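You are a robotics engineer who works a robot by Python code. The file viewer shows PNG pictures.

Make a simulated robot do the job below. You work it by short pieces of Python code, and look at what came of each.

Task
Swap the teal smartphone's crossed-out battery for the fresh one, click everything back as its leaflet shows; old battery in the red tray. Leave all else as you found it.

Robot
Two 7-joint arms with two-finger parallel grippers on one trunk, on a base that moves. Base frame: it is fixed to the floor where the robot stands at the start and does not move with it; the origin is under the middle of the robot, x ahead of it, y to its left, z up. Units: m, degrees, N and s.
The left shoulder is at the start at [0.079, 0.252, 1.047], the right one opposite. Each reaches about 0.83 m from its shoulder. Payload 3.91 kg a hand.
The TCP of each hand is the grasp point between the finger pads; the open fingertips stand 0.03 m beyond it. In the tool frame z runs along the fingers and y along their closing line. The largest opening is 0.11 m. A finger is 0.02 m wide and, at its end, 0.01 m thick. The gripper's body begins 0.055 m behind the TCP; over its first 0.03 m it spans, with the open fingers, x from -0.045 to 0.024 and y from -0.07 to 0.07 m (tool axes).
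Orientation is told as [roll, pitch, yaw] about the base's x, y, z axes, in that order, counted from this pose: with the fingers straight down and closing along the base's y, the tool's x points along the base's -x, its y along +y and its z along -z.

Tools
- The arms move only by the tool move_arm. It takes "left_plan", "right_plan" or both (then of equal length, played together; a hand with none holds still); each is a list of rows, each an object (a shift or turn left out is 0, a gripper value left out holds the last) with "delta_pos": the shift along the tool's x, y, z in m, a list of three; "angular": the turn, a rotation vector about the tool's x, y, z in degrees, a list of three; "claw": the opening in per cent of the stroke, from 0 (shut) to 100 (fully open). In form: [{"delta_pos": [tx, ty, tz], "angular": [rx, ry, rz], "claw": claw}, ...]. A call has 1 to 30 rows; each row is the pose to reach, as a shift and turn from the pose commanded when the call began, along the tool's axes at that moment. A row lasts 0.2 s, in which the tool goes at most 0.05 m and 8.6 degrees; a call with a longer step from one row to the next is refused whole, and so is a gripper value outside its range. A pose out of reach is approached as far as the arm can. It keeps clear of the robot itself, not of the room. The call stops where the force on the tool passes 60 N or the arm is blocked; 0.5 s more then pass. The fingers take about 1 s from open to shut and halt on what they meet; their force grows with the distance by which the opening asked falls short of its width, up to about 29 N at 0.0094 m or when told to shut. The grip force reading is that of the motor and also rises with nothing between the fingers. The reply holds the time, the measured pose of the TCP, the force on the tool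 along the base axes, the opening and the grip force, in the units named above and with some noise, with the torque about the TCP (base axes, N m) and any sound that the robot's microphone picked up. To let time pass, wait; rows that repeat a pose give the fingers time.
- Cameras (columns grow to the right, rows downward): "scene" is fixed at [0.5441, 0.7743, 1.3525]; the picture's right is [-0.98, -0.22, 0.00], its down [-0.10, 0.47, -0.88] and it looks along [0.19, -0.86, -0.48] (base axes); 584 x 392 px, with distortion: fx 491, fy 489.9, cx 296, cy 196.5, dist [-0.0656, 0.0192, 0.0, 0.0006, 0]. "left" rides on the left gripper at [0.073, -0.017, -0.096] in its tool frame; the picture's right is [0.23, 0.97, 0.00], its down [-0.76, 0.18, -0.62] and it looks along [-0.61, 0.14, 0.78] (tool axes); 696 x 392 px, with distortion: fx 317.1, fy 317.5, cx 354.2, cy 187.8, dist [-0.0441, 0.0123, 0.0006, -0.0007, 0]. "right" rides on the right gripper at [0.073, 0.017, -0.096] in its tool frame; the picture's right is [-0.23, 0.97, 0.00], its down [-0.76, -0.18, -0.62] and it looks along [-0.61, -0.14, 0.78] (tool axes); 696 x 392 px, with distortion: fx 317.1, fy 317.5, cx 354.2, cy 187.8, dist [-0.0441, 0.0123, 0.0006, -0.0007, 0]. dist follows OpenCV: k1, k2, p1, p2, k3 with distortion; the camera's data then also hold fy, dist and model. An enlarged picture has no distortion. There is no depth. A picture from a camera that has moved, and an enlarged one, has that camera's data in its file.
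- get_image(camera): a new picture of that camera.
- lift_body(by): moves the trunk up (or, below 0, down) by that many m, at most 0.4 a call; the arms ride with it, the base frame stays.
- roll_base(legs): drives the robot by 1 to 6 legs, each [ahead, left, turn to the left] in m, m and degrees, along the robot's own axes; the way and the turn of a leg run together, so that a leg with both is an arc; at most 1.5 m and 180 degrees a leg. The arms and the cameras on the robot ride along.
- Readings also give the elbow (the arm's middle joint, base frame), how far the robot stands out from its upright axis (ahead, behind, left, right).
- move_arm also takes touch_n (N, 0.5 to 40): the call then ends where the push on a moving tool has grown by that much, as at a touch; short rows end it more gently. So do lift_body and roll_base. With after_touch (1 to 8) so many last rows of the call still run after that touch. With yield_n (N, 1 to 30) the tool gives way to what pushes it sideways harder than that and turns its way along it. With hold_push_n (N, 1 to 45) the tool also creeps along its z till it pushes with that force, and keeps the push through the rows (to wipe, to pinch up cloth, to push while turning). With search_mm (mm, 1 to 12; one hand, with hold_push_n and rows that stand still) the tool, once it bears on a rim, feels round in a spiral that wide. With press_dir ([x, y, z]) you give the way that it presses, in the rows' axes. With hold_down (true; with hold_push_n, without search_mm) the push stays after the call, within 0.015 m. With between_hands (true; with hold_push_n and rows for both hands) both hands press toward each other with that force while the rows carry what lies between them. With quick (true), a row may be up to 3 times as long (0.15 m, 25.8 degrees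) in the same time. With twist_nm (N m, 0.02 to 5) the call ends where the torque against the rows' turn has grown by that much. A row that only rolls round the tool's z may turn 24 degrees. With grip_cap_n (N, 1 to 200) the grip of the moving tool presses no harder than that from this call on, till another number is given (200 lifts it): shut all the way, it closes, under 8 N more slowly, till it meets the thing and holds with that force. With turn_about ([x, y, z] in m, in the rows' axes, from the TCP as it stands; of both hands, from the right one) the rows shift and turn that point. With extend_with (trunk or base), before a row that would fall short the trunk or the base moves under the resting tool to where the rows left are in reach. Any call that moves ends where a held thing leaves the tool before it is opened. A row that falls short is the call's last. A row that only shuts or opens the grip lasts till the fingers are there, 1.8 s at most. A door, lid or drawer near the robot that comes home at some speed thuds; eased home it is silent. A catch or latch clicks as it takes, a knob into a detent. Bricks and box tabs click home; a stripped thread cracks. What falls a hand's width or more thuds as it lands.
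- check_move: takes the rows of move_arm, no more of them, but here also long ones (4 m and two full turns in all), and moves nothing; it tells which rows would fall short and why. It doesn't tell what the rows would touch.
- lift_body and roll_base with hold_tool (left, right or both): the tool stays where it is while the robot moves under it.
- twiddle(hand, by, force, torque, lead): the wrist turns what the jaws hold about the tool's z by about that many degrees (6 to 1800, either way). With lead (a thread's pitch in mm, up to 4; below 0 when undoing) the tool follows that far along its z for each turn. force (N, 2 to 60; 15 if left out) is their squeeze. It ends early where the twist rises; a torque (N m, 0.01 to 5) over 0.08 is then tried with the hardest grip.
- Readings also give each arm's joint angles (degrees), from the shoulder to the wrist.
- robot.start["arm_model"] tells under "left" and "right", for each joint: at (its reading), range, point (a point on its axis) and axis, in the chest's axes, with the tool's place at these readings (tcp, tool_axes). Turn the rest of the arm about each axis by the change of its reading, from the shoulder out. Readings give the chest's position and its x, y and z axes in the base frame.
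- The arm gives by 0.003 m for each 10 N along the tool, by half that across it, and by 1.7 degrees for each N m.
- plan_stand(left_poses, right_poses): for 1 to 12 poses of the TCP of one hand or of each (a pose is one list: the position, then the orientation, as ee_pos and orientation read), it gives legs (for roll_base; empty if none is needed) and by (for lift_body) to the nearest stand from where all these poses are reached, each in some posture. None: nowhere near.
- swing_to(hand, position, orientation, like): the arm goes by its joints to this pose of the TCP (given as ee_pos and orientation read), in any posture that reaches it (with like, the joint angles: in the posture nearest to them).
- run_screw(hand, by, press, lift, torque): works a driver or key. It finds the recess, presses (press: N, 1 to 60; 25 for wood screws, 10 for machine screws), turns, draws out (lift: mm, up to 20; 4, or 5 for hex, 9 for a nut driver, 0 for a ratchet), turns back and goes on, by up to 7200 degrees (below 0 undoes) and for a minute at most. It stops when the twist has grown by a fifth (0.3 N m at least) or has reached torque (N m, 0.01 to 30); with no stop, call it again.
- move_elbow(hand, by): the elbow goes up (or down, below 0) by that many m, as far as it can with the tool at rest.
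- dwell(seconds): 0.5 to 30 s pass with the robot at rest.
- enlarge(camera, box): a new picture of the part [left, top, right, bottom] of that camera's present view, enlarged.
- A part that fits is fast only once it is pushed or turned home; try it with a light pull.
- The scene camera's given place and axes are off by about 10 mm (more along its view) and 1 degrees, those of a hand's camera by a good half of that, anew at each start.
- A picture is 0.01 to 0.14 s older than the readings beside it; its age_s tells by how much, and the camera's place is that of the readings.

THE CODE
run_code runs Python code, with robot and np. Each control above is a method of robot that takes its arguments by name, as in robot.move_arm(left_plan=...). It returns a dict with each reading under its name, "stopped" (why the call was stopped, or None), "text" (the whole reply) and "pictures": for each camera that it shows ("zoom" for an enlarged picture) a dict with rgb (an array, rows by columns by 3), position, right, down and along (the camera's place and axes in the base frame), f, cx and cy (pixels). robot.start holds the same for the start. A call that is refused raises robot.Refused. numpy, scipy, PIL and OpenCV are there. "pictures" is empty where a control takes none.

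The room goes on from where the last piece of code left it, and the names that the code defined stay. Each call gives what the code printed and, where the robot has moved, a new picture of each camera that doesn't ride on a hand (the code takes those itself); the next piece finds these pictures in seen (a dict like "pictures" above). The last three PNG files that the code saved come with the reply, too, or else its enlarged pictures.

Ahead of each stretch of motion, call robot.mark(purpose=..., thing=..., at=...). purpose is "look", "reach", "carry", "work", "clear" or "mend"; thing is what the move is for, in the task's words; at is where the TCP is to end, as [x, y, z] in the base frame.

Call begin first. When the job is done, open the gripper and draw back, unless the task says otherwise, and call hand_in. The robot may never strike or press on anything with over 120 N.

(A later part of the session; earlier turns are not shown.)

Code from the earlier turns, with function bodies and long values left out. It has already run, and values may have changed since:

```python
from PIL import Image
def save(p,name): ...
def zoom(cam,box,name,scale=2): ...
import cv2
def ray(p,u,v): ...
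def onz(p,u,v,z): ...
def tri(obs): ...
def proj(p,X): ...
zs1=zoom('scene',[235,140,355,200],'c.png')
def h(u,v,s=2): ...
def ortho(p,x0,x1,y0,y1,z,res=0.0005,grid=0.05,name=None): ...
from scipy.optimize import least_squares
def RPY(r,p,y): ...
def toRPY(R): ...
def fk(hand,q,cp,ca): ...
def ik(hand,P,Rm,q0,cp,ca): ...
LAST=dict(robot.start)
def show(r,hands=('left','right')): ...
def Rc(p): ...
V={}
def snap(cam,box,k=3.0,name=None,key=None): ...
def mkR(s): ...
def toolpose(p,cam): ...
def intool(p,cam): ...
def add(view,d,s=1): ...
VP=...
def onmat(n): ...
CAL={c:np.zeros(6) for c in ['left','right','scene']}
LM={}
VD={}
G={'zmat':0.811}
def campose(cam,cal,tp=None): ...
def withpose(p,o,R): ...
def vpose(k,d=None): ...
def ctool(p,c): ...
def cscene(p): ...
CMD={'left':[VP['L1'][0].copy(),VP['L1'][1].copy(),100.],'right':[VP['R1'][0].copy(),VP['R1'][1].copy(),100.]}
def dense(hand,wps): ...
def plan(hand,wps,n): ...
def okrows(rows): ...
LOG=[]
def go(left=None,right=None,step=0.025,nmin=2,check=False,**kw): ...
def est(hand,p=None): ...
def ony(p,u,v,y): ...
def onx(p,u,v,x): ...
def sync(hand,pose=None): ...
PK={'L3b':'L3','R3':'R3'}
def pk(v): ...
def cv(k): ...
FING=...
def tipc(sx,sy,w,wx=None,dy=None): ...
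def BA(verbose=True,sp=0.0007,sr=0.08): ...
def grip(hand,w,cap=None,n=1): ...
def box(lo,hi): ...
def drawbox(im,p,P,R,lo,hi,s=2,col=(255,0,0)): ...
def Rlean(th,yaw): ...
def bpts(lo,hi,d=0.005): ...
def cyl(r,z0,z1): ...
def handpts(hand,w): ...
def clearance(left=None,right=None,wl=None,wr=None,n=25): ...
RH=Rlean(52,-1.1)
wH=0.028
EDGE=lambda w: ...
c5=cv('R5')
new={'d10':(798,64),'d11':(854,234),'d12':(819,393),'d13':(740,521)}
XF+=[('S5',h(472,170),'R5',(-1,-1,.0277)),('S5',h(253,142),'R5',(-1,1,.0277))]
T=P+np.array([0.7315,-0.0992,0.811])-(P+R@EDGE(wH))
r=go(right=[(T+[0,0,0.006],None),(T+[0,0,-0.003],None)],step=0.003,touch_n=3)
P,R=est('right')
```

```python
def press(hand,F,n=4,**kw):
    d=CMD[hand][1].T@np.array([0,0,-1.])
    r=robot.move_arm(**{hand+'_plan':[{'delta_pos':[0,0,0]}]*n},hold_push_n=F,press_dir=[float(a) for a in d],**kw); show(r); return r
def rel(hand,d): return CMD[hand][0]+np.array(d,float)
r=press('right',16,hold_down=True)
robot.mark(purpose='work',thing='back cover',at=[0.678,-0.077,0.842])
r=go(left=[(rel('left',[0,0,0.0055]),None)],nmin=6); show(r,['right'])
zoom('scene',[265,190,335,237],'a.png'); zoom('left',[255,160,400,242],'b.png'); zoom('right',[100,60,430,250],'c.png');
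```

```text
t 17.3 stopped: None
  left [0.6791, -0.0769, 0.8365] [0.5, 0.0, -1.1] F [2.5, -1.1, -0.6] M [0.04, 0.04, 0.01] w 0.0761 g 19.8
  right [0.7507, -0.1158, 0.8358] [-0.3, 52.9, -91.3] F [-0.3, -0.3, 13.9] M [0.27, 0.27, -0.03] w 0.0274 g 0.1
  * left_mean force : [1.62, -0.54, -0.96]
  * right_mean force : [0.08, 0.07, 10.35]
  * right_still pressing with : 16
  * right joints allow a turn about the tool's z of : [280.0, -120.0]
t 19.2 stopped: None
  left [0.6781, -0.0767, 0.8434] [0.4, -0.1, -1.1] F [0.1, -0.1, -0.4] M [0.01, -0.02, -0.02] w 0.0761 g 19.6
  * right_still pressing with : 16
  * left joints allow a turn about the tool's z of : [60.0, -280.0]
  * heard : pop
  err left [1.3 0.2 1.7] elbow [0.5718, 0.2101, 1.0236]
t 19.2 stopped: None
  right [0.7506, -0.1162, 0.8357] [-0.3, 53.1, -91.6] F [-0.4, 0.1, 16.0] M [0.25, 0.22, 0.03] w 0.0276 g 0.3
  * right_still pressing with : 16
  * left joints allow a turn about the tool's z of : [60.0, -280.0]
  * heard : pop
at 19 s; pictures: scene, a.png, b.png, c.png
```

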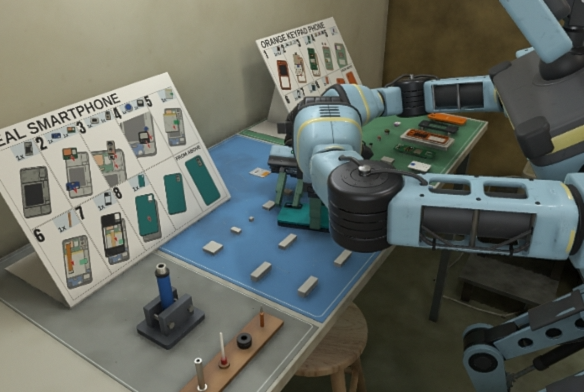

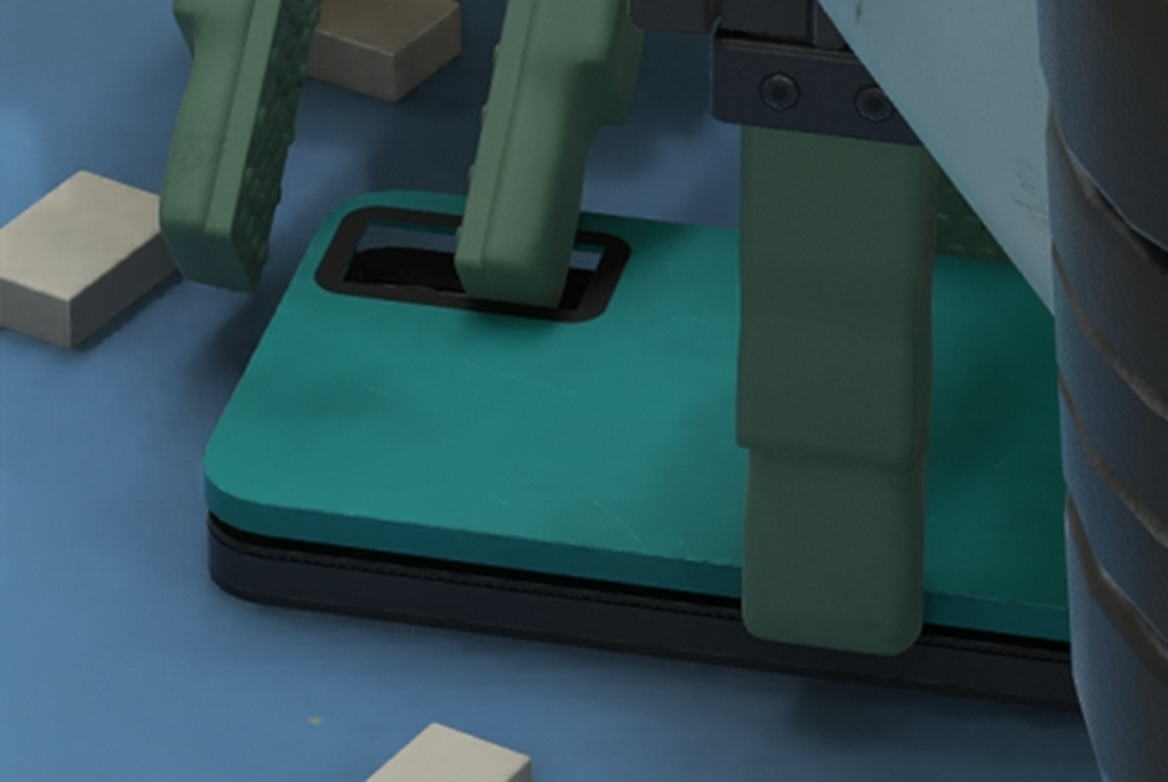

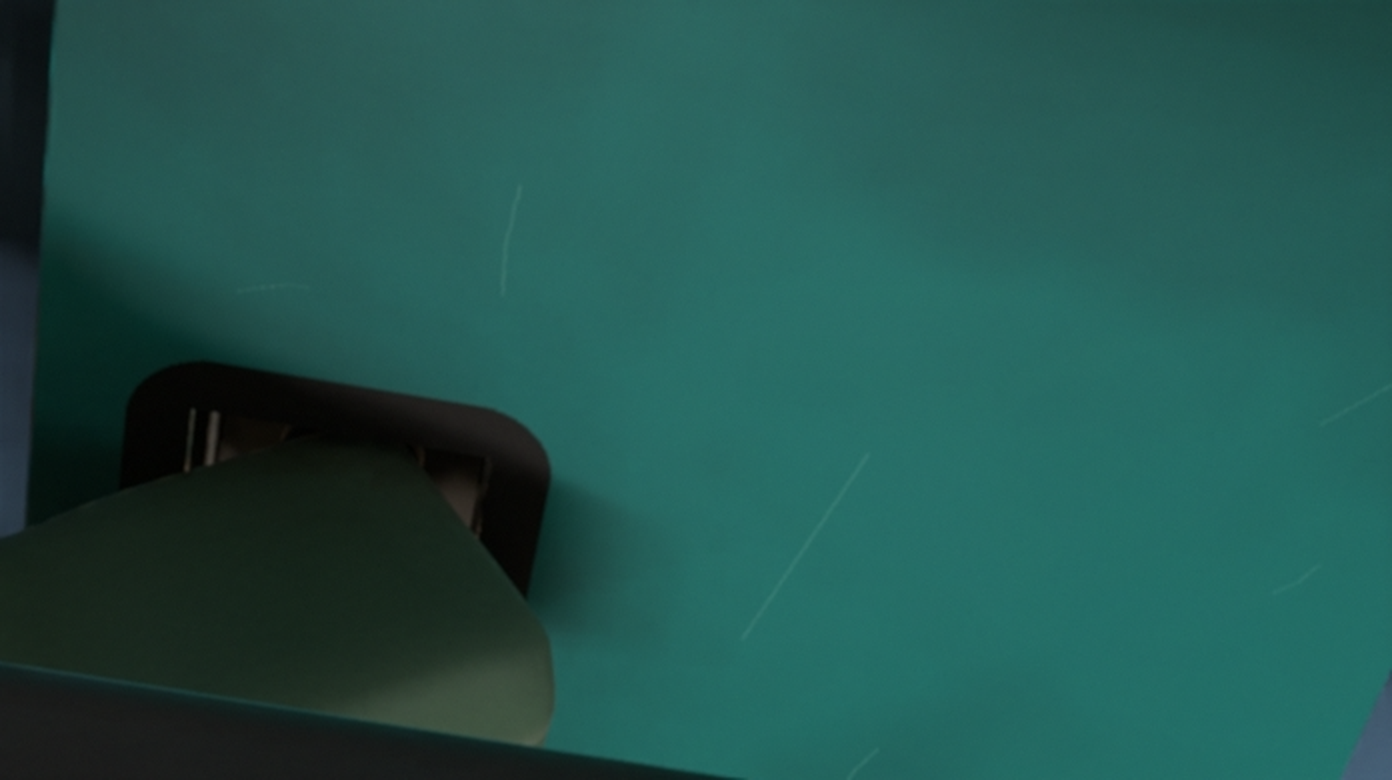

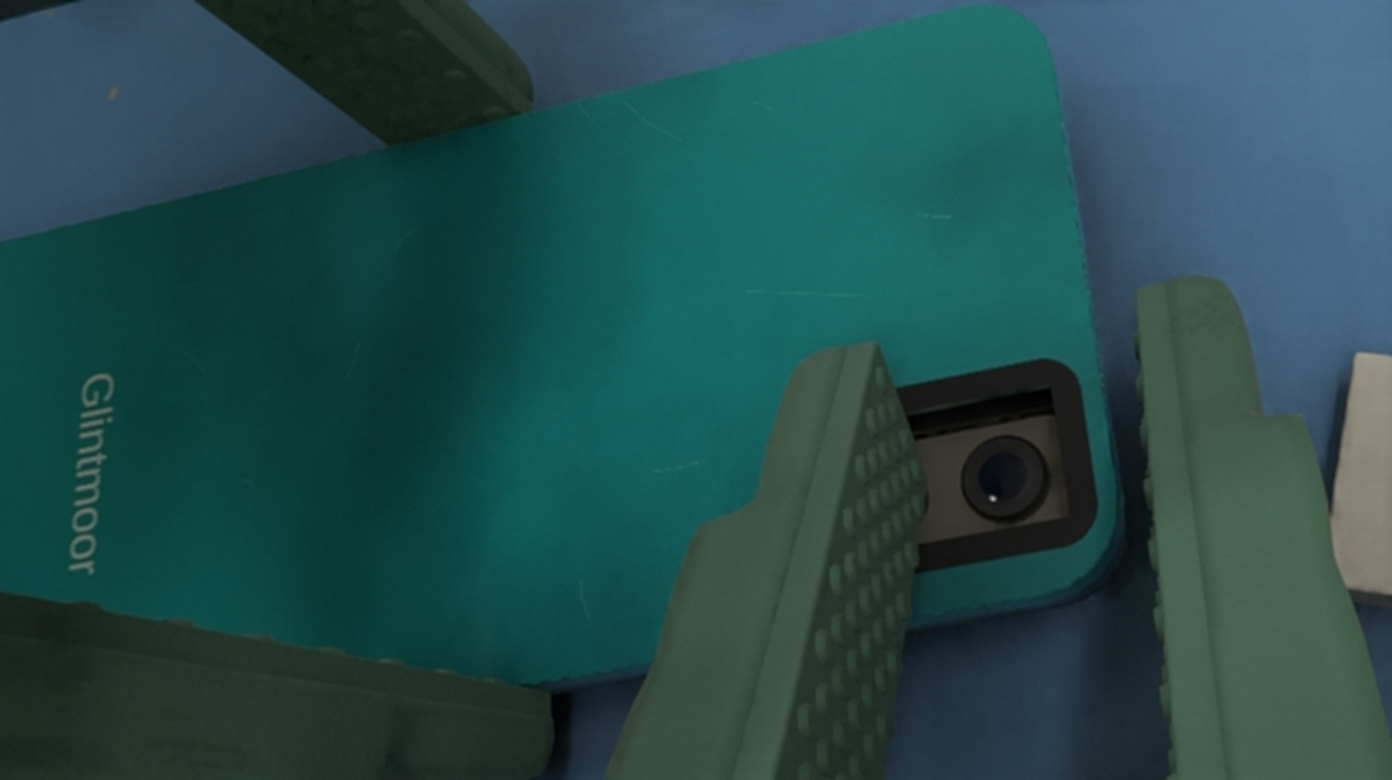

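```python
s2=cv('S2')
Dc=np.mean([onz(s2,*h(*uv),0.8139) for uv in [(474,518),(495,527),(438,576),(416,567)]],0); Cc=np.mean([LM['C%d'%i] for i in (1,2,3,4)],0)
Fc=np.mean([onz(cv('S6'),*h(*uv),0.8105) for uv in [(984,608),(914,582),(763,713),(835,741)]],0); Ac=np.mean([LM['A%d'%i] for i in (1,2,3,4)],0)
print(Cc,Dc,Ac,Fc,np.degrees(np.arctan2(*(Dc-Cc)[1::-1])),np.degrees(np.arctan2(*(Fc-Ac)[1::-1])))
RC=(Cc+Dc)/2; RM=(Ac+Fc)/2; print(RC,RM)
robot.mark(purpose='clear',thing='smartphone body',at=[0.75,-0.135,0.868])
CMD['right'][0]=np.array([0.7505,-0.1162,0.8335]); CMD['right'][1]=RPY(0.3,52,-90.9)
r=go(right=[(rel('right',[0,0,0.014]),None),(rel('right',[0,-0.02,0.037]),None)],step=0.012)
robot.mark(purpose='carry',thing='back cover',at=[float(RC[0]),float(RC[1]),0.841])
sync('left')
RT=RPY(0,0,-19.1)
r=go(left=[(rel('left',[0,0.006,0.012]),None),([0.695,0.02,0.868],RPY(0,0,-10)),([RC[0],RC[1],0.856],RT),([RC[0],RC[1],0.848],RT)],step=0.022)
snap('left',[60,0,690,255],2,'a.png','L6'); VP['L6']=est('left',V['L6']); print(VP['L6'][0])
snap('right',[60,60,460,285],3,'b.png','R6'); VP['R6']=est('right',V['R6'])
```

```text
[0.6577 0.1356 0.8137] [0.7454 0.1141 0.8139] [0.6111 0.0435 0.8106] [0.7214 0.0137 0.8105] -13.726517215429752 -15.113024305848658
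[0.7016 0.1249 0.8138] [0.6663 0.0286 0.8105]
t 20.5 stopped: None
  right [0.7501, -0.136, 0.8631] [-0.1, 52.0, -91.2] F [0.7, -0.7, -0.3] M [0.03, 0.04, 0.0] w 0.0276 g 0.1
  * right joints allow a turn about the tool's z of : [280.0, -120.0]
  err right [-0.4  0.2 -7.4] elbow [0.5041, -0.479, 0.9695]
t 23.4 stopped: None
  left [0.7017, 0.126, 0.8474] [0.1, -0.1, -18.9] F [0.1, 1.3, -0.3] M [0.02, -0.01, -0.01] w 0.0761 g 19.3
  * left joints allow a turn about the tool's z of : [30.0, -310.0]
  err left [ 0.1  1.1 -0.6] elbow [0.5237, 0.3786, 1.0254]
[0.7012 0.1255 0.8476]
at 23 s; pictures: scene, a.png, b.png
```

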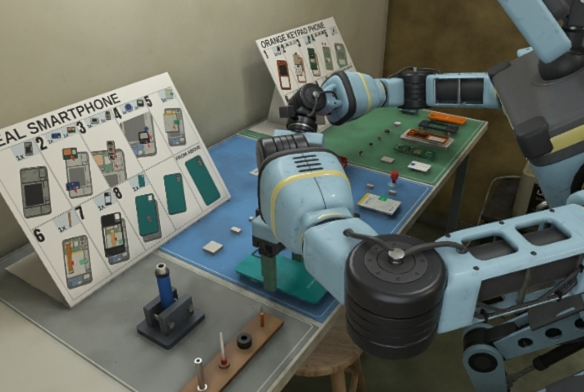

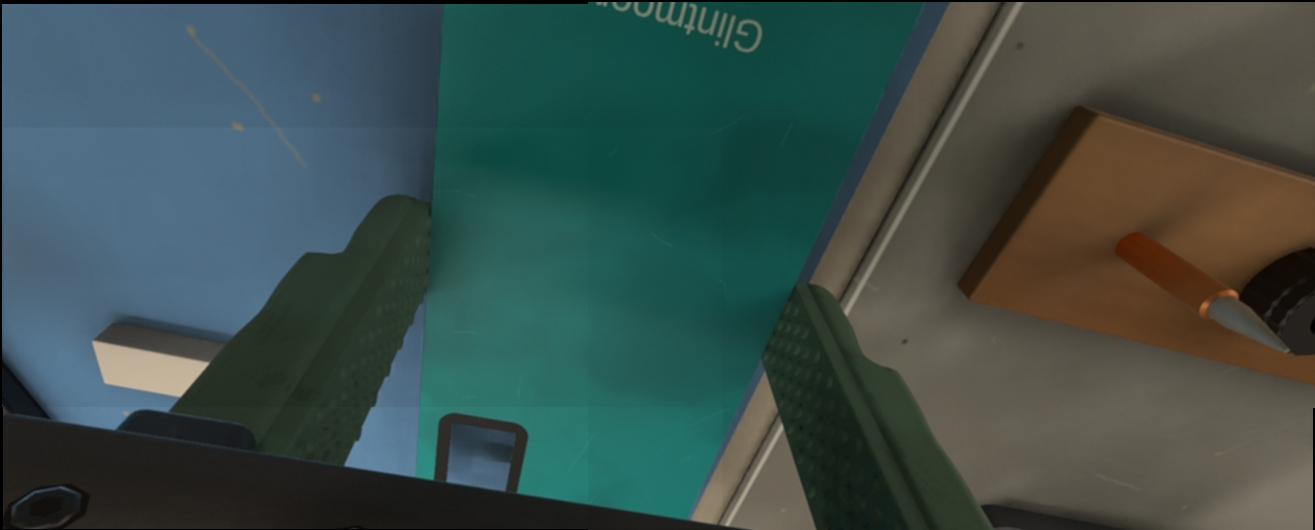

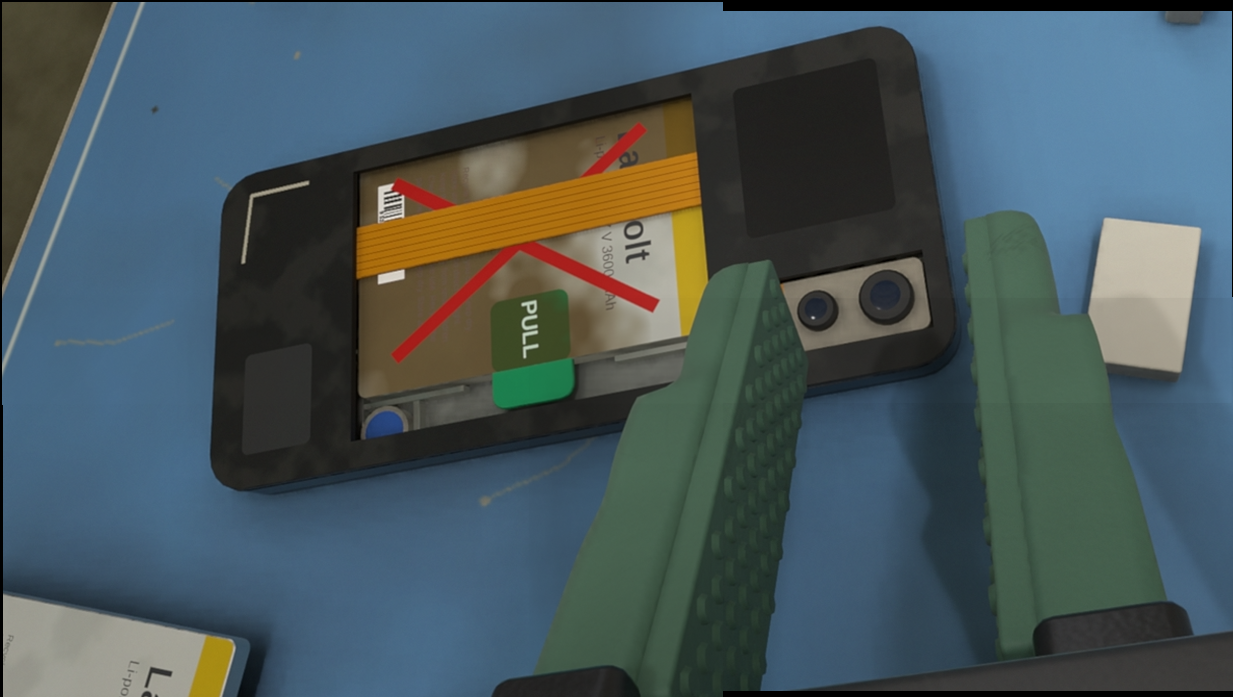

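```python
sync('left',VP['L6'])
r=go(left=[(rel('left',[0,0,-0.009]),None)],nmin=4,touch_n=2.0)
COV=est('left'); print(COV[0],toRPY(COV[1]))
zoom('scene',[230,235,335,305],'c.png')
add('R6',{'d2':(154,109),'d3':(296,55),'s1':(58,343),'s2':(174,321),'s3':(215,179),'s7':(484,501),'E2':(1104,217),'E3':(1201,228),'E4':(1182,373)})
add('L6',{'s6':(191,30),'d5':(237,126),'d6':(316,98),'F4':(92,341),'F1':(104,384)})
BA()
ortho(cv('R6'),0.59,0.77,-0.13,-0.03,0.8103,res=0.00015,grid=0.01,name='a.png');
zoom('right',[110,190,290,290],'b.png');
```

```text
t 24.9 stopped: stopped in row 4 (left hand): the force on the tool changed by as much as was asked; the commanded pose now lies on the row's line, as far along as the tool got
  left [0.702, 0.1247, 0.8412] [0.1, -0.1, -18.9] F [-1.1, -0.2, 0.3] M [0.03, 0.0, 0.01] w 0.0761 g 18.9
  * left joints allow a turn about the tool's z of : [30.0, -310.0]
  * stopped in row 4 (left hand) : the force on the tool changed by as much as was asked; the commanded pose now lies on the row's line, as far along as the tool got
  err left [ 0.8 -0.8  2.6] elbow [0.5239, 0.3788, 1.018]
[0.7017 0.1238 0.8411] [  0.086   -0.1031 -18.9103]
left [0.51 0.01 0.02] [-7.4  2.4  1.5] sd [0.11 0.09 0.04] [0.3 0.3 0.2]
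right [ 0.12  0.06 -0.3 ] [1.7 5.  3. ] sd [0.08 0.06 0.04] [0.2 0.2 0.2]
scene [-1.16 -0.13  0.08] [ -7.1 -10.1  -1.1] sd [0.08 0.09 0.06] [1.6 1.5 1.7]
L1 [ 0.03 -0.01  0.01] [0.4 0.8 0.1]
L2 [-0.04 -0.    0.01] [-0.3  0.1  0.9]
L3 [-0.    0.01  0.01] [-0.4  0.1 -0.8]
L5 [ 0.01 -0.   -0.01] [-0.7  0.5  0.3]
L6 [0.   0.01 0.01] [-0.1 -0.4 -0.1]
R0 [ 0.02  0.03 -0.01] [ 0.  -0.1 -0.5]
R1 [ 0.01  0.04 -0.03] [0.1 0.  0.5]
R2 [-0.   -0.02 -0.01] [0.1 0.  0. ]
R3 [ 0.02  0.   -0.01] [ 0.2  0.2 -0.1]
R5 [-0.03 -0.03  0.05] [ 0.8 -0.5 -0. ]
R6 [-0.02  0.04  0.02] [-0.2 -0.6 -0.2]
{'zmat': np.float64(0.8018766379541391), 'wx': np.float64(0.009707813780474632), 'dy': np.float64(0.0007310720147810416)} [0.     0.0001 0.0004] rms 0.5549373184140268
bad [(('L1', 'A2'), array([-0.4,  2.7])), (('R1', 'A2'), array([ 0.4, -2.8]))]
fing [-0.5 -0.4  1.3  0.3 -0.3 -1.3  0.3  1.2 -0.2  0.7  0.3  0.2 -0.9 -1.1 -0.9 -0.8 -1.  -0.7  1.1 -0.4  0.7  0.   1.   2.2  0.9 -0.1 -1.   0.6 -1.5 -0.3  0.5
 -0.6  0.2  0.2  0.1  0.  -0.4  0.1]
at 25 s; pictures: scene, c.png, a.png, b.png
```

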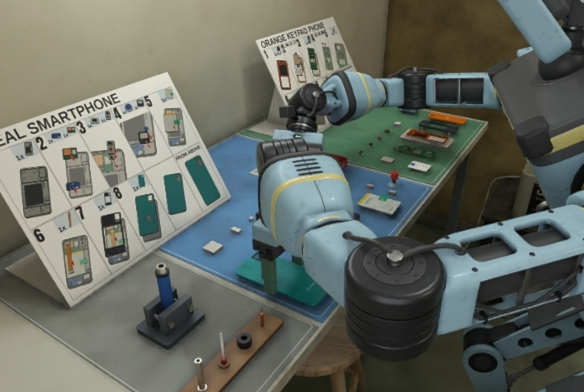

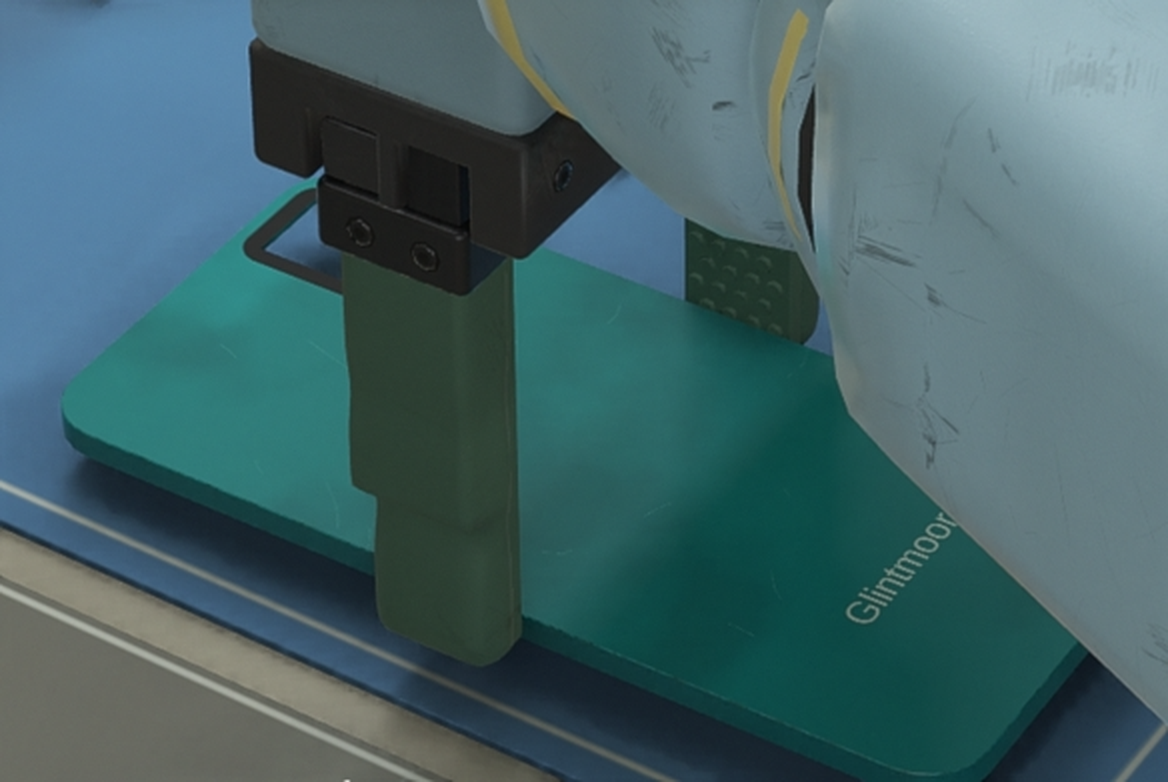

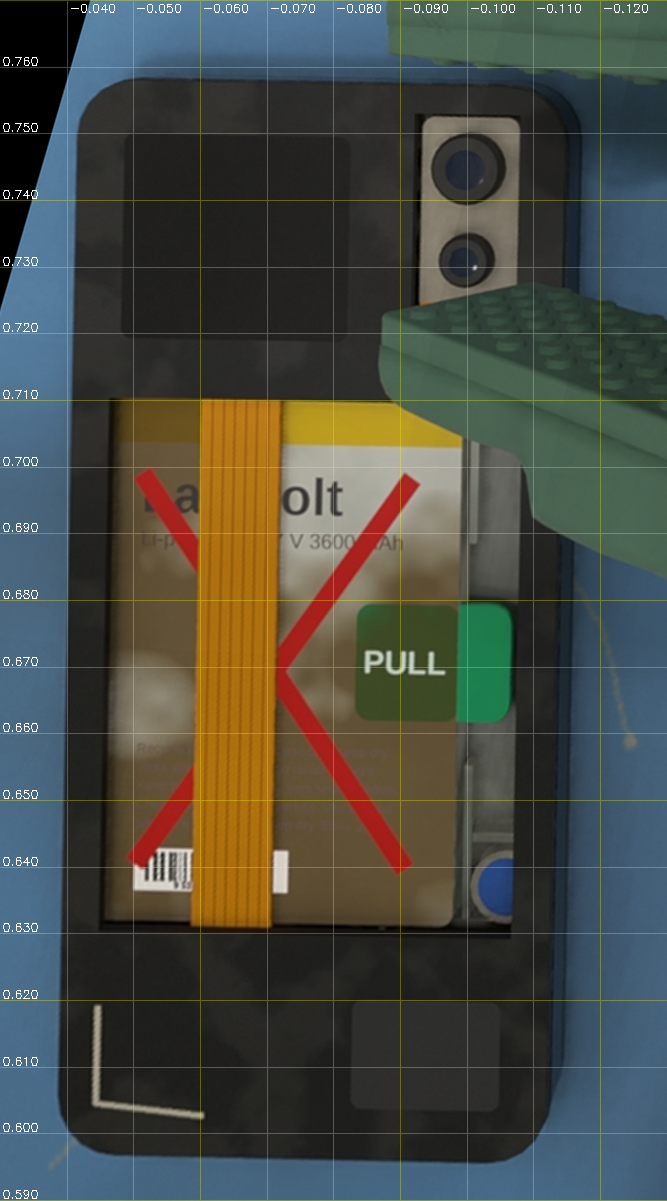

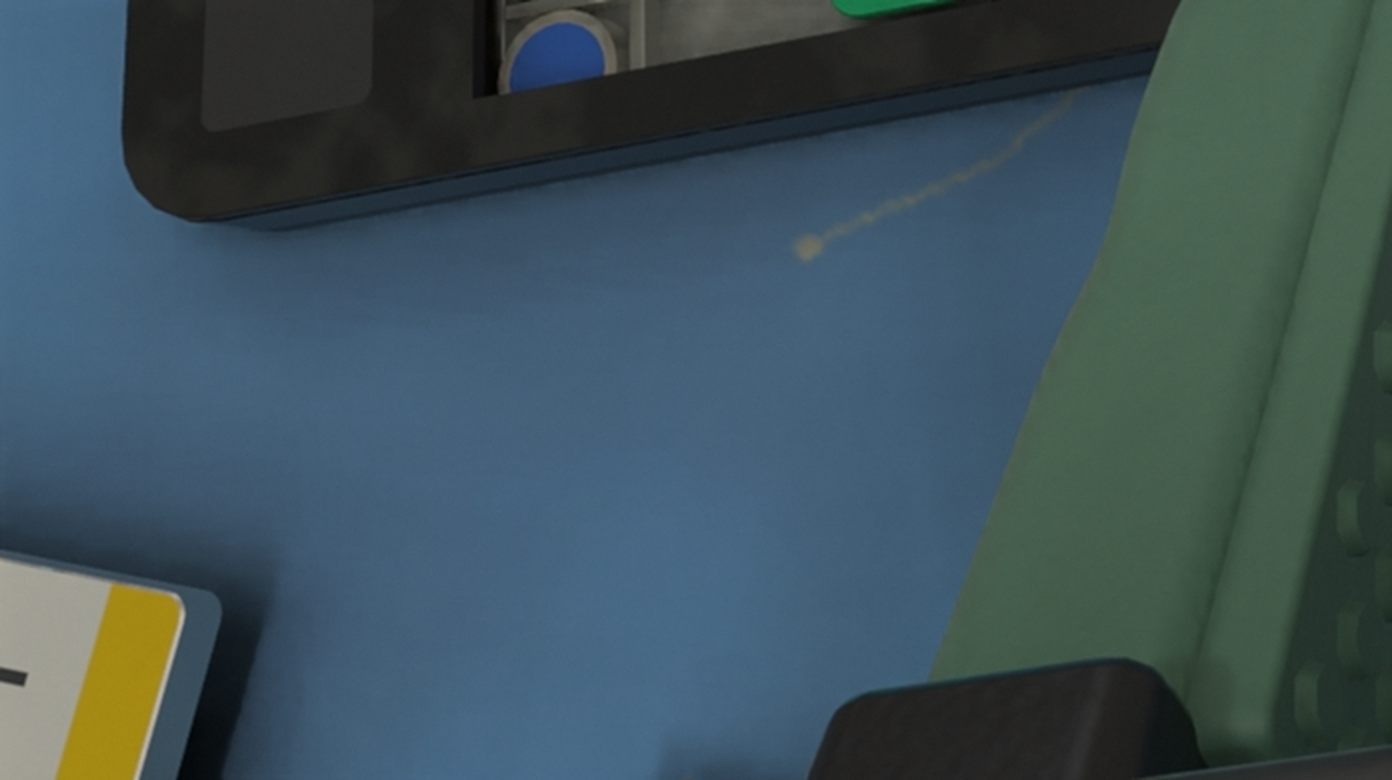

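```python
V['LC']=snap('left',[170,0,560,250],2)
sync('left',COV)
robot.mark(purpose='clear',thing='back cover',at=[0.7017,0.1238,0.865])
r=grip('left',0.088)
robot.mark(purpose='reach',thing='mid frame',at=[0.674,-0.077,0.839])
wl=[(rel('left',[0,0,0.014]),None),([0.693,0.06,0.872],RPY(0,0,-13)),([0.675,-0.066,0.862],RPY(0,0,-1.3)),([0.674,-0.0768,0.847],RPY(0,0,-1.3),0.084)]
clearance(wl,None)
r=go(left=wl,step=0.022)
snap('left',[170,0,560,250],3,'a.png','L7'); VP['L7']=est('left',V['L7']); print(VP['L7'][0],toRPY(VP['L7'][1]))
V['S7']=dict(zoom('scene',[272,196,332,236],'b.png'),cam='scene')
```

```text
t 25.4 stopped: None
  left [0.702, 0.1247, 0.8411] [0.1, -0.1, -18.9] F [0.5, 0.4, 0.8] M [-0.01, -0.01, -0.04] w 0.0884 g 0.1
  * left_mean force : [0.01, 0.17, 0.01]
  * right_mean force : [0.11, 0.03, -0.06]
  * left joints allow a turn about the tool's z of : [30.0, -310.0]
gap mm [170 172 172 168 160 149 138 127 116 107  98  89  80  72  63  56  49  44  41  40  37  36  36  33  27] 
low L 0.811 low R 0.8441
t 28.1 stopped: None
  left [0.6744, -0.0747, 0.8477] [0.2, 0.3, -1.4] F [-0.2, 0.2, -1.4] M [-0.02, 0.02, 0.0] w 0.0838 g 0.0
  * left joints allow a turn about the tool's z of : [60.0, -280.0]
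  err left [0.4 2.1 0.7] elbow [0.5704, 0.2149, 1.0177]
[ 0.6739 -0.0749  0.8483] [ 0.21    0.2477 -1.3762]
at 28 s; pictures: scene, a.png, b.png
```

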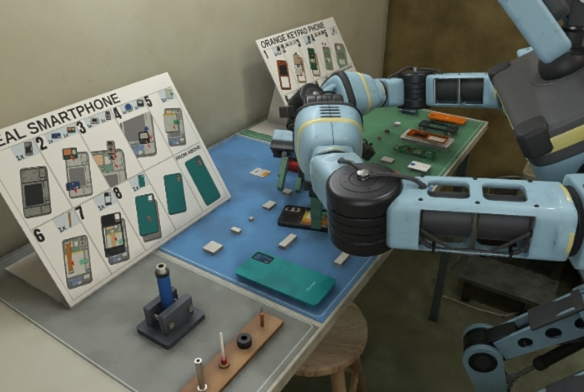

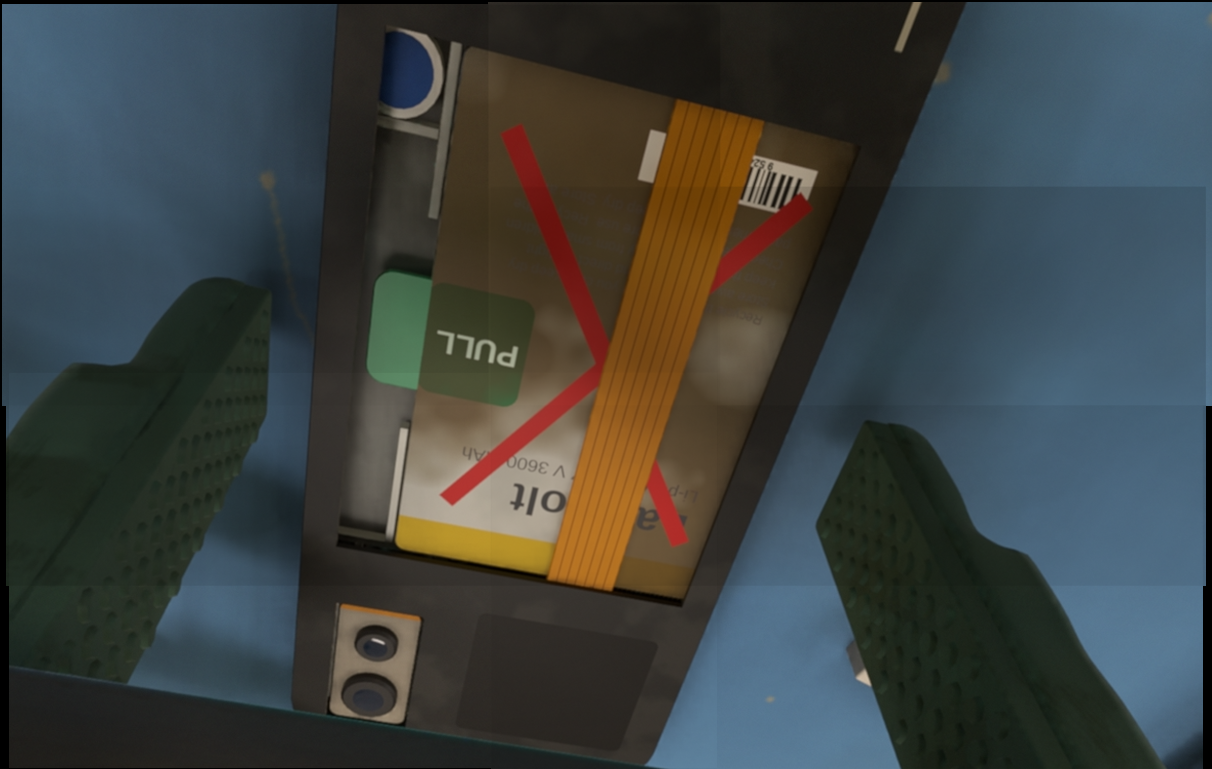

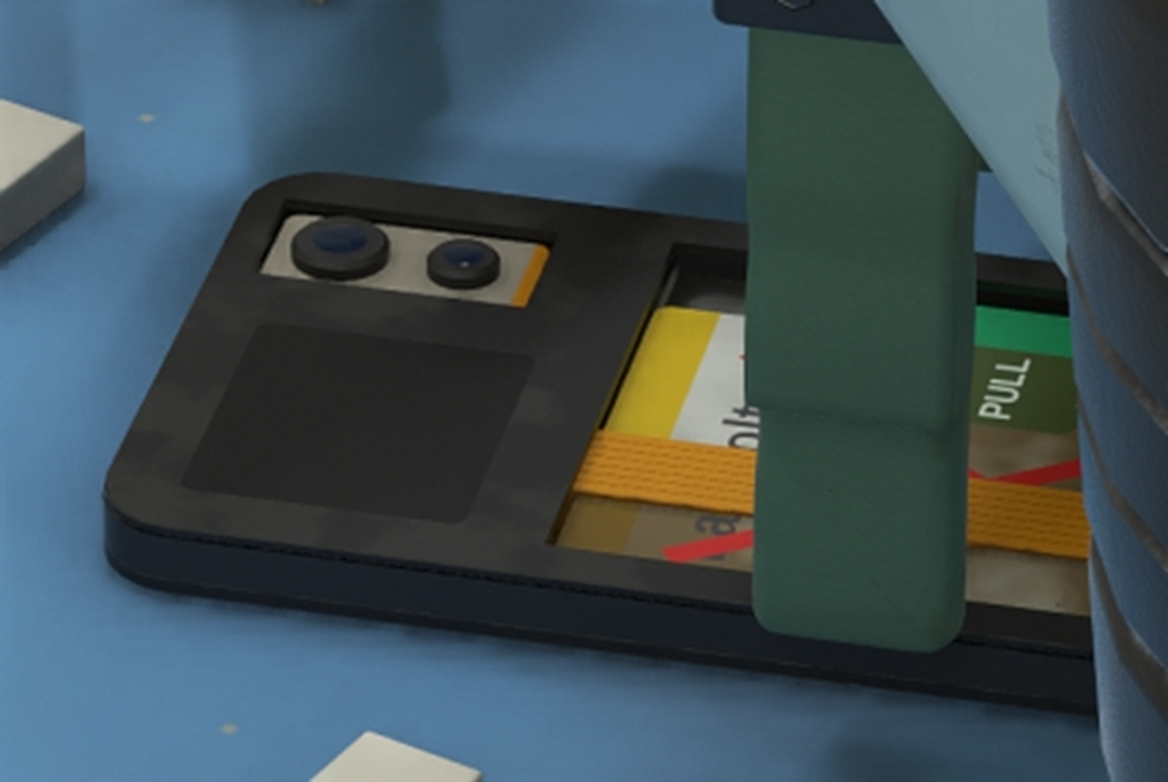

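```python
def gam(a,g): return (255*(a/255.)**g).astype(np.uint8)
def zoom(cam,box,name,scale=2,g=1.0,key=None,pose=None):
    r=robot.enlarge(camera=cam,box=[int(b) for b in box]); p=dict(r['pictures']['zoom'],cam=cam)
    if name:
        im=Image.fromarray(gam(p['rgb'],g)); im=im.resize((int(im.width*scale),int(im.height*scale)),Image.LANCZOS); im.save(name)
    if key:
        V[key]=p
        if pose: PK[key]=pose
    return p
def crops(items,name,r=20,k=8,g=0.6,cols=4):
    T=[]
    for view,uv,lab in items:
        p=V[view] if isinstance(view,str) else view; u,v=uv
        A=np.array([[k,0,(r-u)*k],[0,k,(r-v)*k]],float); im=cv2.warpAffine(gam(p['rgb'],g),A,(2*r*k,2*r*k),flags=cv2.INTER_CUBIC); c=r*k
        for a,b in ((-24,-8),(8,24)): cv2.line(im,(c+a,c),(c+b,c),(0,255,255),1); cv2.line(im,(c,c+a),(c,c+b),(0,255,255),1)
        cv2.putText(im,lab,(3,14),0,0.5,(255,255,0),1); im[:,-1]=255; im[-1]=255; T.append(im)
    while len(T)%cols: T.append(np.zeros_like(T[0]))
    Image.fromarray(np.vstack([np.hstack(T[i:i+cols]) for i in range(0,len(T),cols)])).save(name)
Image.fromarray(gam(V['S7']['rgb'],0.5)[170:370,30:330]).resize((1200,800),Image.LANCZOS).save('a.png')
it=[('L7',(385,25),'m1'),('R6',(351,441),'m1'),('L7',(860,145),'m2'),('R6',(353,172),'m2'),('L7',(684,607),'m3'),('R6',(691,93),'m3'),('S7',h(547,544),'m3'),('L7',(336,546),'m4'),('S7',h(673,242),'m4'),('L7',(501,132),'x1'),('R6',(397,363),'x1'),('L7',(449,506),'x2'),('R6',(654,313),'x2'),('L7',(689,542),'x3'),('R6',(640,123),'x3'),('S7',h(672,563),'x3')]
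crops(it,'b.png')
```

```text
at 28 s; pictures: a.png, b.png
```

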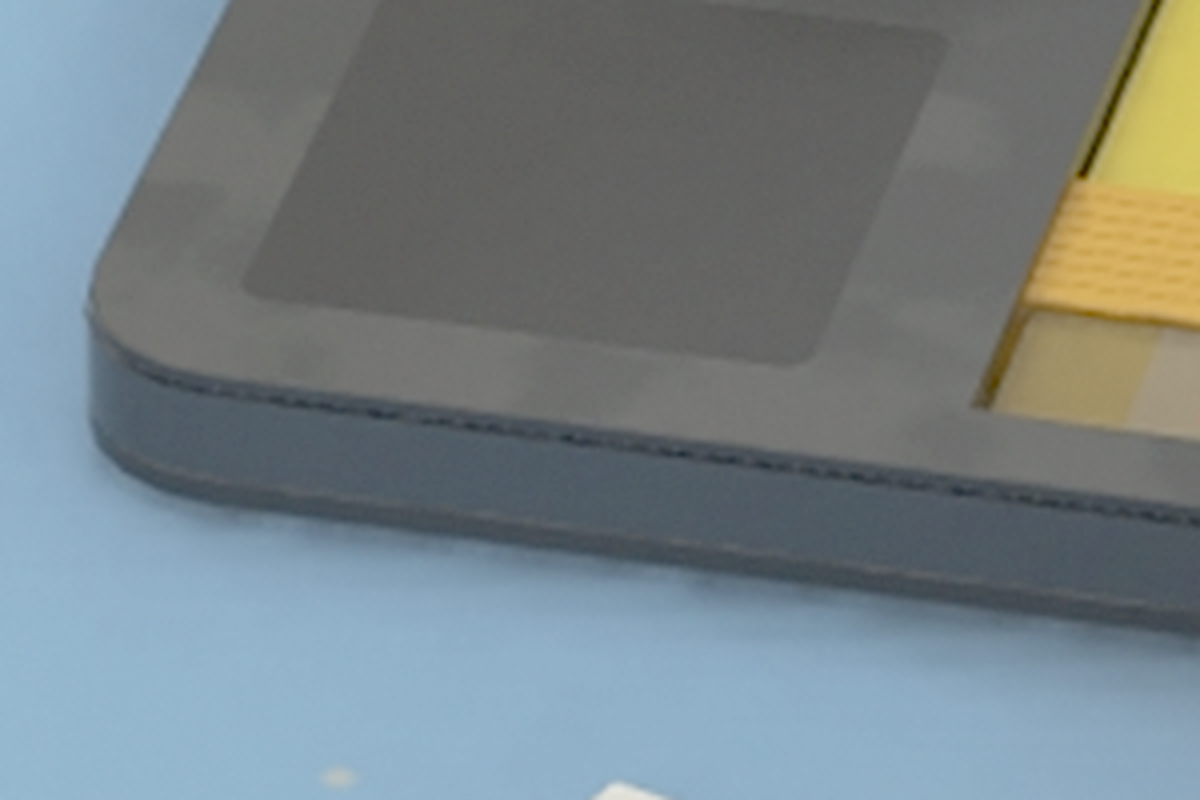

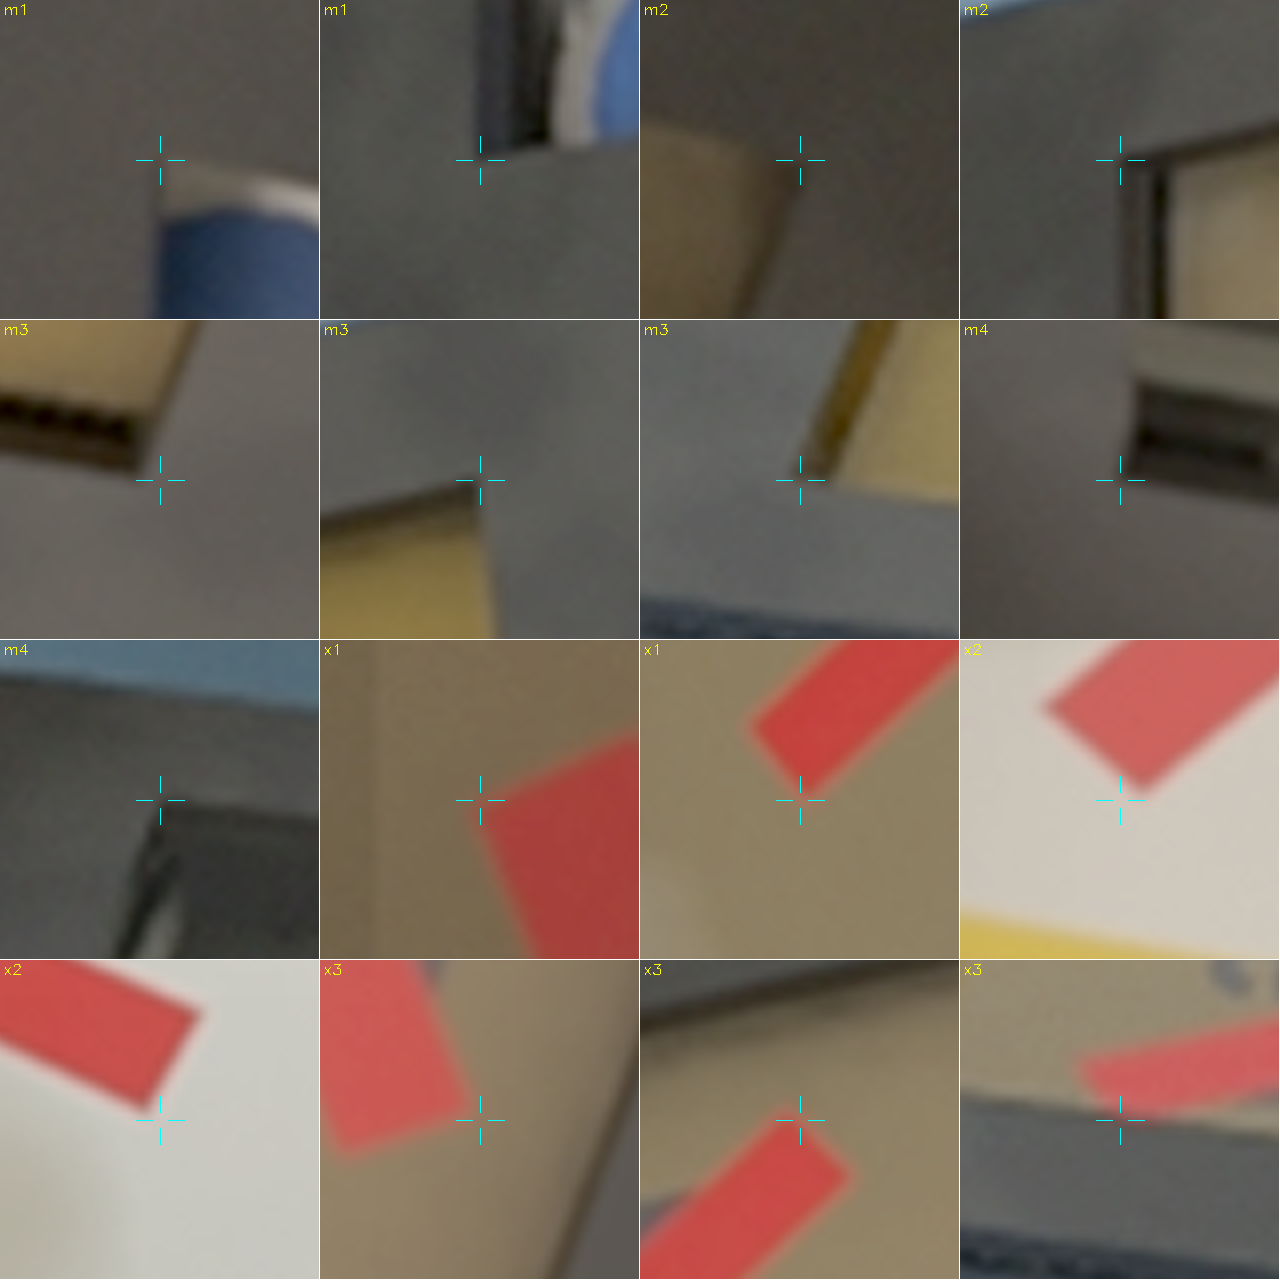

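```python
add('L7',{'m1':(385,25),'m2':(860.3,145),'m3':(681.2,606.4),'m4':(336.3,546),'x1':(500,132.5),'x2':(439,494.3),'x2b':(451.7,505.6),'x3':(688,540.8),'x3b':(671.7,547),'s7':(267,180),'d8':(770,699)})
add('R6',{'m1':(351,441),'m2':(353.3,172),'m3':(690.8,92.6),'x1':(397.7,363.3),'x2':(652.3,312),'x2b':(659.5,299.6),'x3':(638,121),'x3b':(647,130)})
add('S7',{'m3':np.add(h(547,544),(-1.8,-.3)),'m4':h(673,242),'x3b':np.add(h(672,563),(-5.8,-7.2)),'d8':h(228,729),'d9':h(146,118)})
BA(False); print(G)
for n in ['m1','m2','m3','m4','x1','x2','x2b','x3','x3b','w1']: print(n,LM[n],round((LM[n][2]-G['zmat'])*1000,2))
P,R=vpose('L7'); print(P,toRPY(R),VD['L7'])
zm=np.mean([LM['m%d'%i][2] for i in (1,2,3,4)]); c7=cv('L7')
for uv in [(337,20),(292,680),(958,20),(665,735)]: print(onz(c7,*uv,zm))
print(LAST['left_joint angles'])
for c,r in LOG: print(c['left'][0],toRPY(c['left'][1]).round(2),r['left_ee_pos'],r['left_orientation'],r['left_joint angles'])
```

```text
{'zmat': np.float64(0.8018900299935624), 'wx': np.float64(0.009709146473593213), 'dy': np.float64(0.0007343476675370419)}
m1 [ 0.6295 -0.1066  0.8104] 8.54
m2 [ 0.6307 -0.0448  0.8103] 8.46
m3 [ 0.7105 -0.0464  0.8104] 8.48
m4 [ 0.7094 -0.1081  0.8103] 8.44
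x1 [ 0.6391 -0.0911  0.8084] 6.54
x2 [ 0.6967 -0.0921  0.8084] 6.53
x2b [ 0.6985 -0.0898  0.8084] 6.54
x3 [ 0.6975 -0.0487  0.8085] 6.62
x3b [ 0.6993 -0.0512  0.8085] 6.56
w1 [ 0.7218 -0.1076  0.8115] 9.59
[ 0.6733 -0.0754  0.8482] [ 0.2091  0.2425 -1.413 ] [-0.     -0.0001 -0.0006 -0.0006 -0.0005 -0.0002]
[ 0.6302 -0.1123  0.8104]
[ 0.743  -0.1147  0.8104]
[ 0.6149 -0.0387  0.8104]
[ 0.7436 -0.0405  0.8104]
[118.2, 5.7, -84.9, 82.1, -95.4, 94.1, -105.3]
[ 0.677  -0.0845  0.88  ] [ 0.  0. -1.] [0.6785, -0.0839, 0.8771] [-0.2, 0.2, -1.1] [121.8, 4.0, -84.3, 79.3, -92.2, 95.1, -105.9]
[ 0.6782 -0.077   0.8337] [ 0.   0.  -1.1] [0.6767, -0.0757, 0.8345] [-0.1, -0.1, -1.1] [118.0, 5.6, -87.0, 81.4, -95.5, 91.6, -105.5]
[ 0.6768 -0.0769  0.8369] [ 0.   0.  -1.1] [0.6785, -0.076, 0.8376] [0.4, 0.0, -1.1] [118.4, 5.1, -87.0, 80.6, -95.2, 92.2, -105.8]
[ 0.6768 -0.0769  0.842 ] [ 0.   0.  -1.1] [0.6795, -0.0785, 0.843] [0.4, 0.0, -1.1] [118.9, 4.9, -86.6, 80.2, -94.8, 92.7, -106.0]
[ 0.6768 -0.0769  0.8362] [ 0.   0.  -1.1] [0.6792, -0.0769, 0.8365] [0.4, 0.0, -1.1] [118.5, 5.1, -87.0, 80.5, -95.2, 92.2, -105.9]
[ 0.6768 -0.0769  0.8362] [ 0.   0.  -1.1] [0.6791, -0.0769, 0.8365] [0.4, 0.0, -1.1] [118.5, 5.1, -87.0, 80.5, -95.2, 92.2, -105.9]
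[ 0.6768 -0.0769  0.8417] [ 0.   0.  -1.1] [0.6781, -0.0767, 0.8434] [0.4, -0.1, -1.1] [118.9, 5.0, -86.6, 80.4, -94.8, 92.6, -105.9]
[ 0.6768 -0.0769  0.8417] [ 0.   0.  -1.1] [0.679, -0.077, 0.8429] [0.4, 0.0, -1.1] [118.9, 5.1, -86.6, 80.4, -94.8, 92.6, -105.9]
[0.7016 0.1249 0.848 ] [  0.    0.  -19.1] [0.7017, 0.126, 0.8474] [0.1, -0.1, -18.9] [117.9, 35.3, -84.2, 96.6, -94.1, 93.2, -137.9]
[0.702  0.1247 0.8412] [  0.1  -0.1 -18.9] [0.702, 0.1247, 0.8412] [0.1, -0.1, -18.9] [117.3, 35.1, -84.5, 96.4, -94.7, 92.6, -137.9]
[ 0.674  -0.0768  0.847 ] [ 0.   0.  -1.3] [0.6744, -0.0747, 0.8477] [0.2, 0.3, -1.4] [118.2, 5.7, -84.9, 82.1, -95.4, 94.1, -105.3]
at 28 s; pictures: none, as the robot has not moved
```

```python
def locate(key,hand,obs,s=1,sr=0.1,sp=0.002,verbose=True):
    # pose of the hand from known landmarks; obs: list of (picture, name, (u,v))
    def res(d):
        cp=campose(hand,CAL[hand],vpose(key,d)); out=[d[:3]/np.radians(sr),d[3:]/sp]
        for p,n,uv in obs: out.append((proj(withpose(p,*cp),LM[n])-uv)/p['f']/np.hypot(0.0004,0.7/p['f']))
        return np.concatenate(out)
    so=least_squares(res,np.zeros(6),x_scale=0.001,loss='soft_l1',f_scale=2); VD[key]=so.x; P,R=vpose(key)
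    if verbose: print(key,P,toRPY(R).round(2),'d',(so.x[3:]*1000).round(1),'res',np.abs(so.fun[6:]).max().round(1),'n',len(obs))
    return P,R
def match(p,ref,X,r=0.004,sr=0.003,res=0.0001):
    # where the patch round X (seen in calibrated picture ref) lies in the calibrated picture p
    a=ortho(ref,X[0]-r,X[0]+r,X[1]-r,X[1]+r,X[2],res,0); b=ortho(p,X[0]-r-sr,X[0]+r+sr,X[1]-r-sr,X[1]+r+sr,X[2],res,0)
    m=cv2.matchTemplate(gam(b,.6).astype(np.float32),gam(a,.6).astype(np.float32),cv2.TM_CCOEFF_NORMED); _,sc,_,(c,rw)=cv2.minMaxLoc(m)
    Y=X+np.array([sr-rw*res,sr-c*res,0]); return proj(p,Y),sc,Y
def autoloc(key,hand,refs,thr=0.75,**kw):
    VD.pop(key,None); obs=[]
    for it in range(2):
        p=cv(key); obs=[]; sc_=[]
        for n,ref in refs:
            uv=proj(p,LM[n]); H,W=p['rgb'].shape[:2]
            if not(15<uv[0]<W-15 and 15<uv[1]<H-15): continue
            uv,sc,Y=match(p,cv(ref),LM[n],r=0.003 if onmat(n) else 0.004,sr=0.004 if it==0 else 0.001); sc_.append((n,round(sc,2)))
            if sc>thr: obs.append((V[key],n,uv))
        out=locate(key,hand,obs,verbose=it==1,**kw)
    print('  ',sc_); return out
def tips(hand,P,R,w): return [round((((P+R@tipc(sx,sy,w))[2])-G['zmat'])*1000,2) for sy in (-1,1) for sx in (1,-1)]
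sync('left',vpose('L7')); sync('right',vpose('R6'))
wH=0.058
PHold=np.array([0.700,-0.094,0.8084])-RH@EDGE(wH); print(PHold)
wl=[([0.6712,-0.0764,0.8402],RPY(0,0,-1.15))]; wr=[(PHold+[0,-0.003,0.012],RH,wH),(PHold+[0,0,0.006],RH,wH)]
clearance(wl,wr)
robot.mark(purpose='reach',thing='mid frame',at=[0.6712,-0.0764,0.8395])
r=go(left=wl,right=wr,nmin=6)
snap('left',[170,0,560,250],3,'a.png','L8'); VP['L8']=est('left',V['L8'])
REF7=[(n,'L7') for n in ['m1','m2','m3','m4','x1','x2','x3','s7','d8']]
P,R=autoloc('L8','left',REF7); print(tips('left',P,R,0.074))
Pr,Rr=est('right'); print('edge',Pr+Rr@EDGE(wH))
zoom('scene',[265,190,335,237],'b.png',g=0.7);
```

```text
[ 0.7342 -0.1123  0.8345]
gap mm [31 29 26 24 22 21 19 17 15 14 12 11  9  7  6  5  4  3  3  2  3  3  3  3  3] 
low L 0.8102 low R 0.8142
t 29.7 stopped: None
  left [0.6735, -0.0773, 0.8399] [-0.3, 0.0, -1.3] F [0.0, -0.9, -0.1] M [0.04, 0.0, 0.01] w 0.0838 g 0.1
  right [0.7343, -0.1111, 0.8404] [0.0, 52.0, -91.2] F [0.8, 0.0, 0.4] M [0.0, 0.0, 0.0] w 0.0577 g 0.0
  * left joints allow a turn about the tool's z of : [60.0, -280.0]
  * right joints allow a turn about the tool's z of : [280.0, -120.0]
  err left [ 2.3 -0.9 -0.3] elbow [0.573, 0.2151, 1.0137]
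  err right [ 0.1  1.2 -0.1] elbow [0.5078, -0.4718, 0.9538]
L8 [ 0.6719 -0.0768  0.8395] [-0.31  0.05 -1.45] d [-0.5  0.2  0.2] res 0.7 n 6
   [('m1', 0.45), ('m2', 0.89), ('m3', 0.99), ('m4', 0.42), ('x1', 0.96), ('x2', 0.93), ('x3', 0.99), ('s7', 0.56), ('d8', 0.97)]
[np.float64(7.79), np.float64(7.78), np.float64(7.38), np.float64(7.37)]
edge [ 0.7008 -0.0932  0.8145]
at 30 s; pictures: scene, a.png, b.png
```

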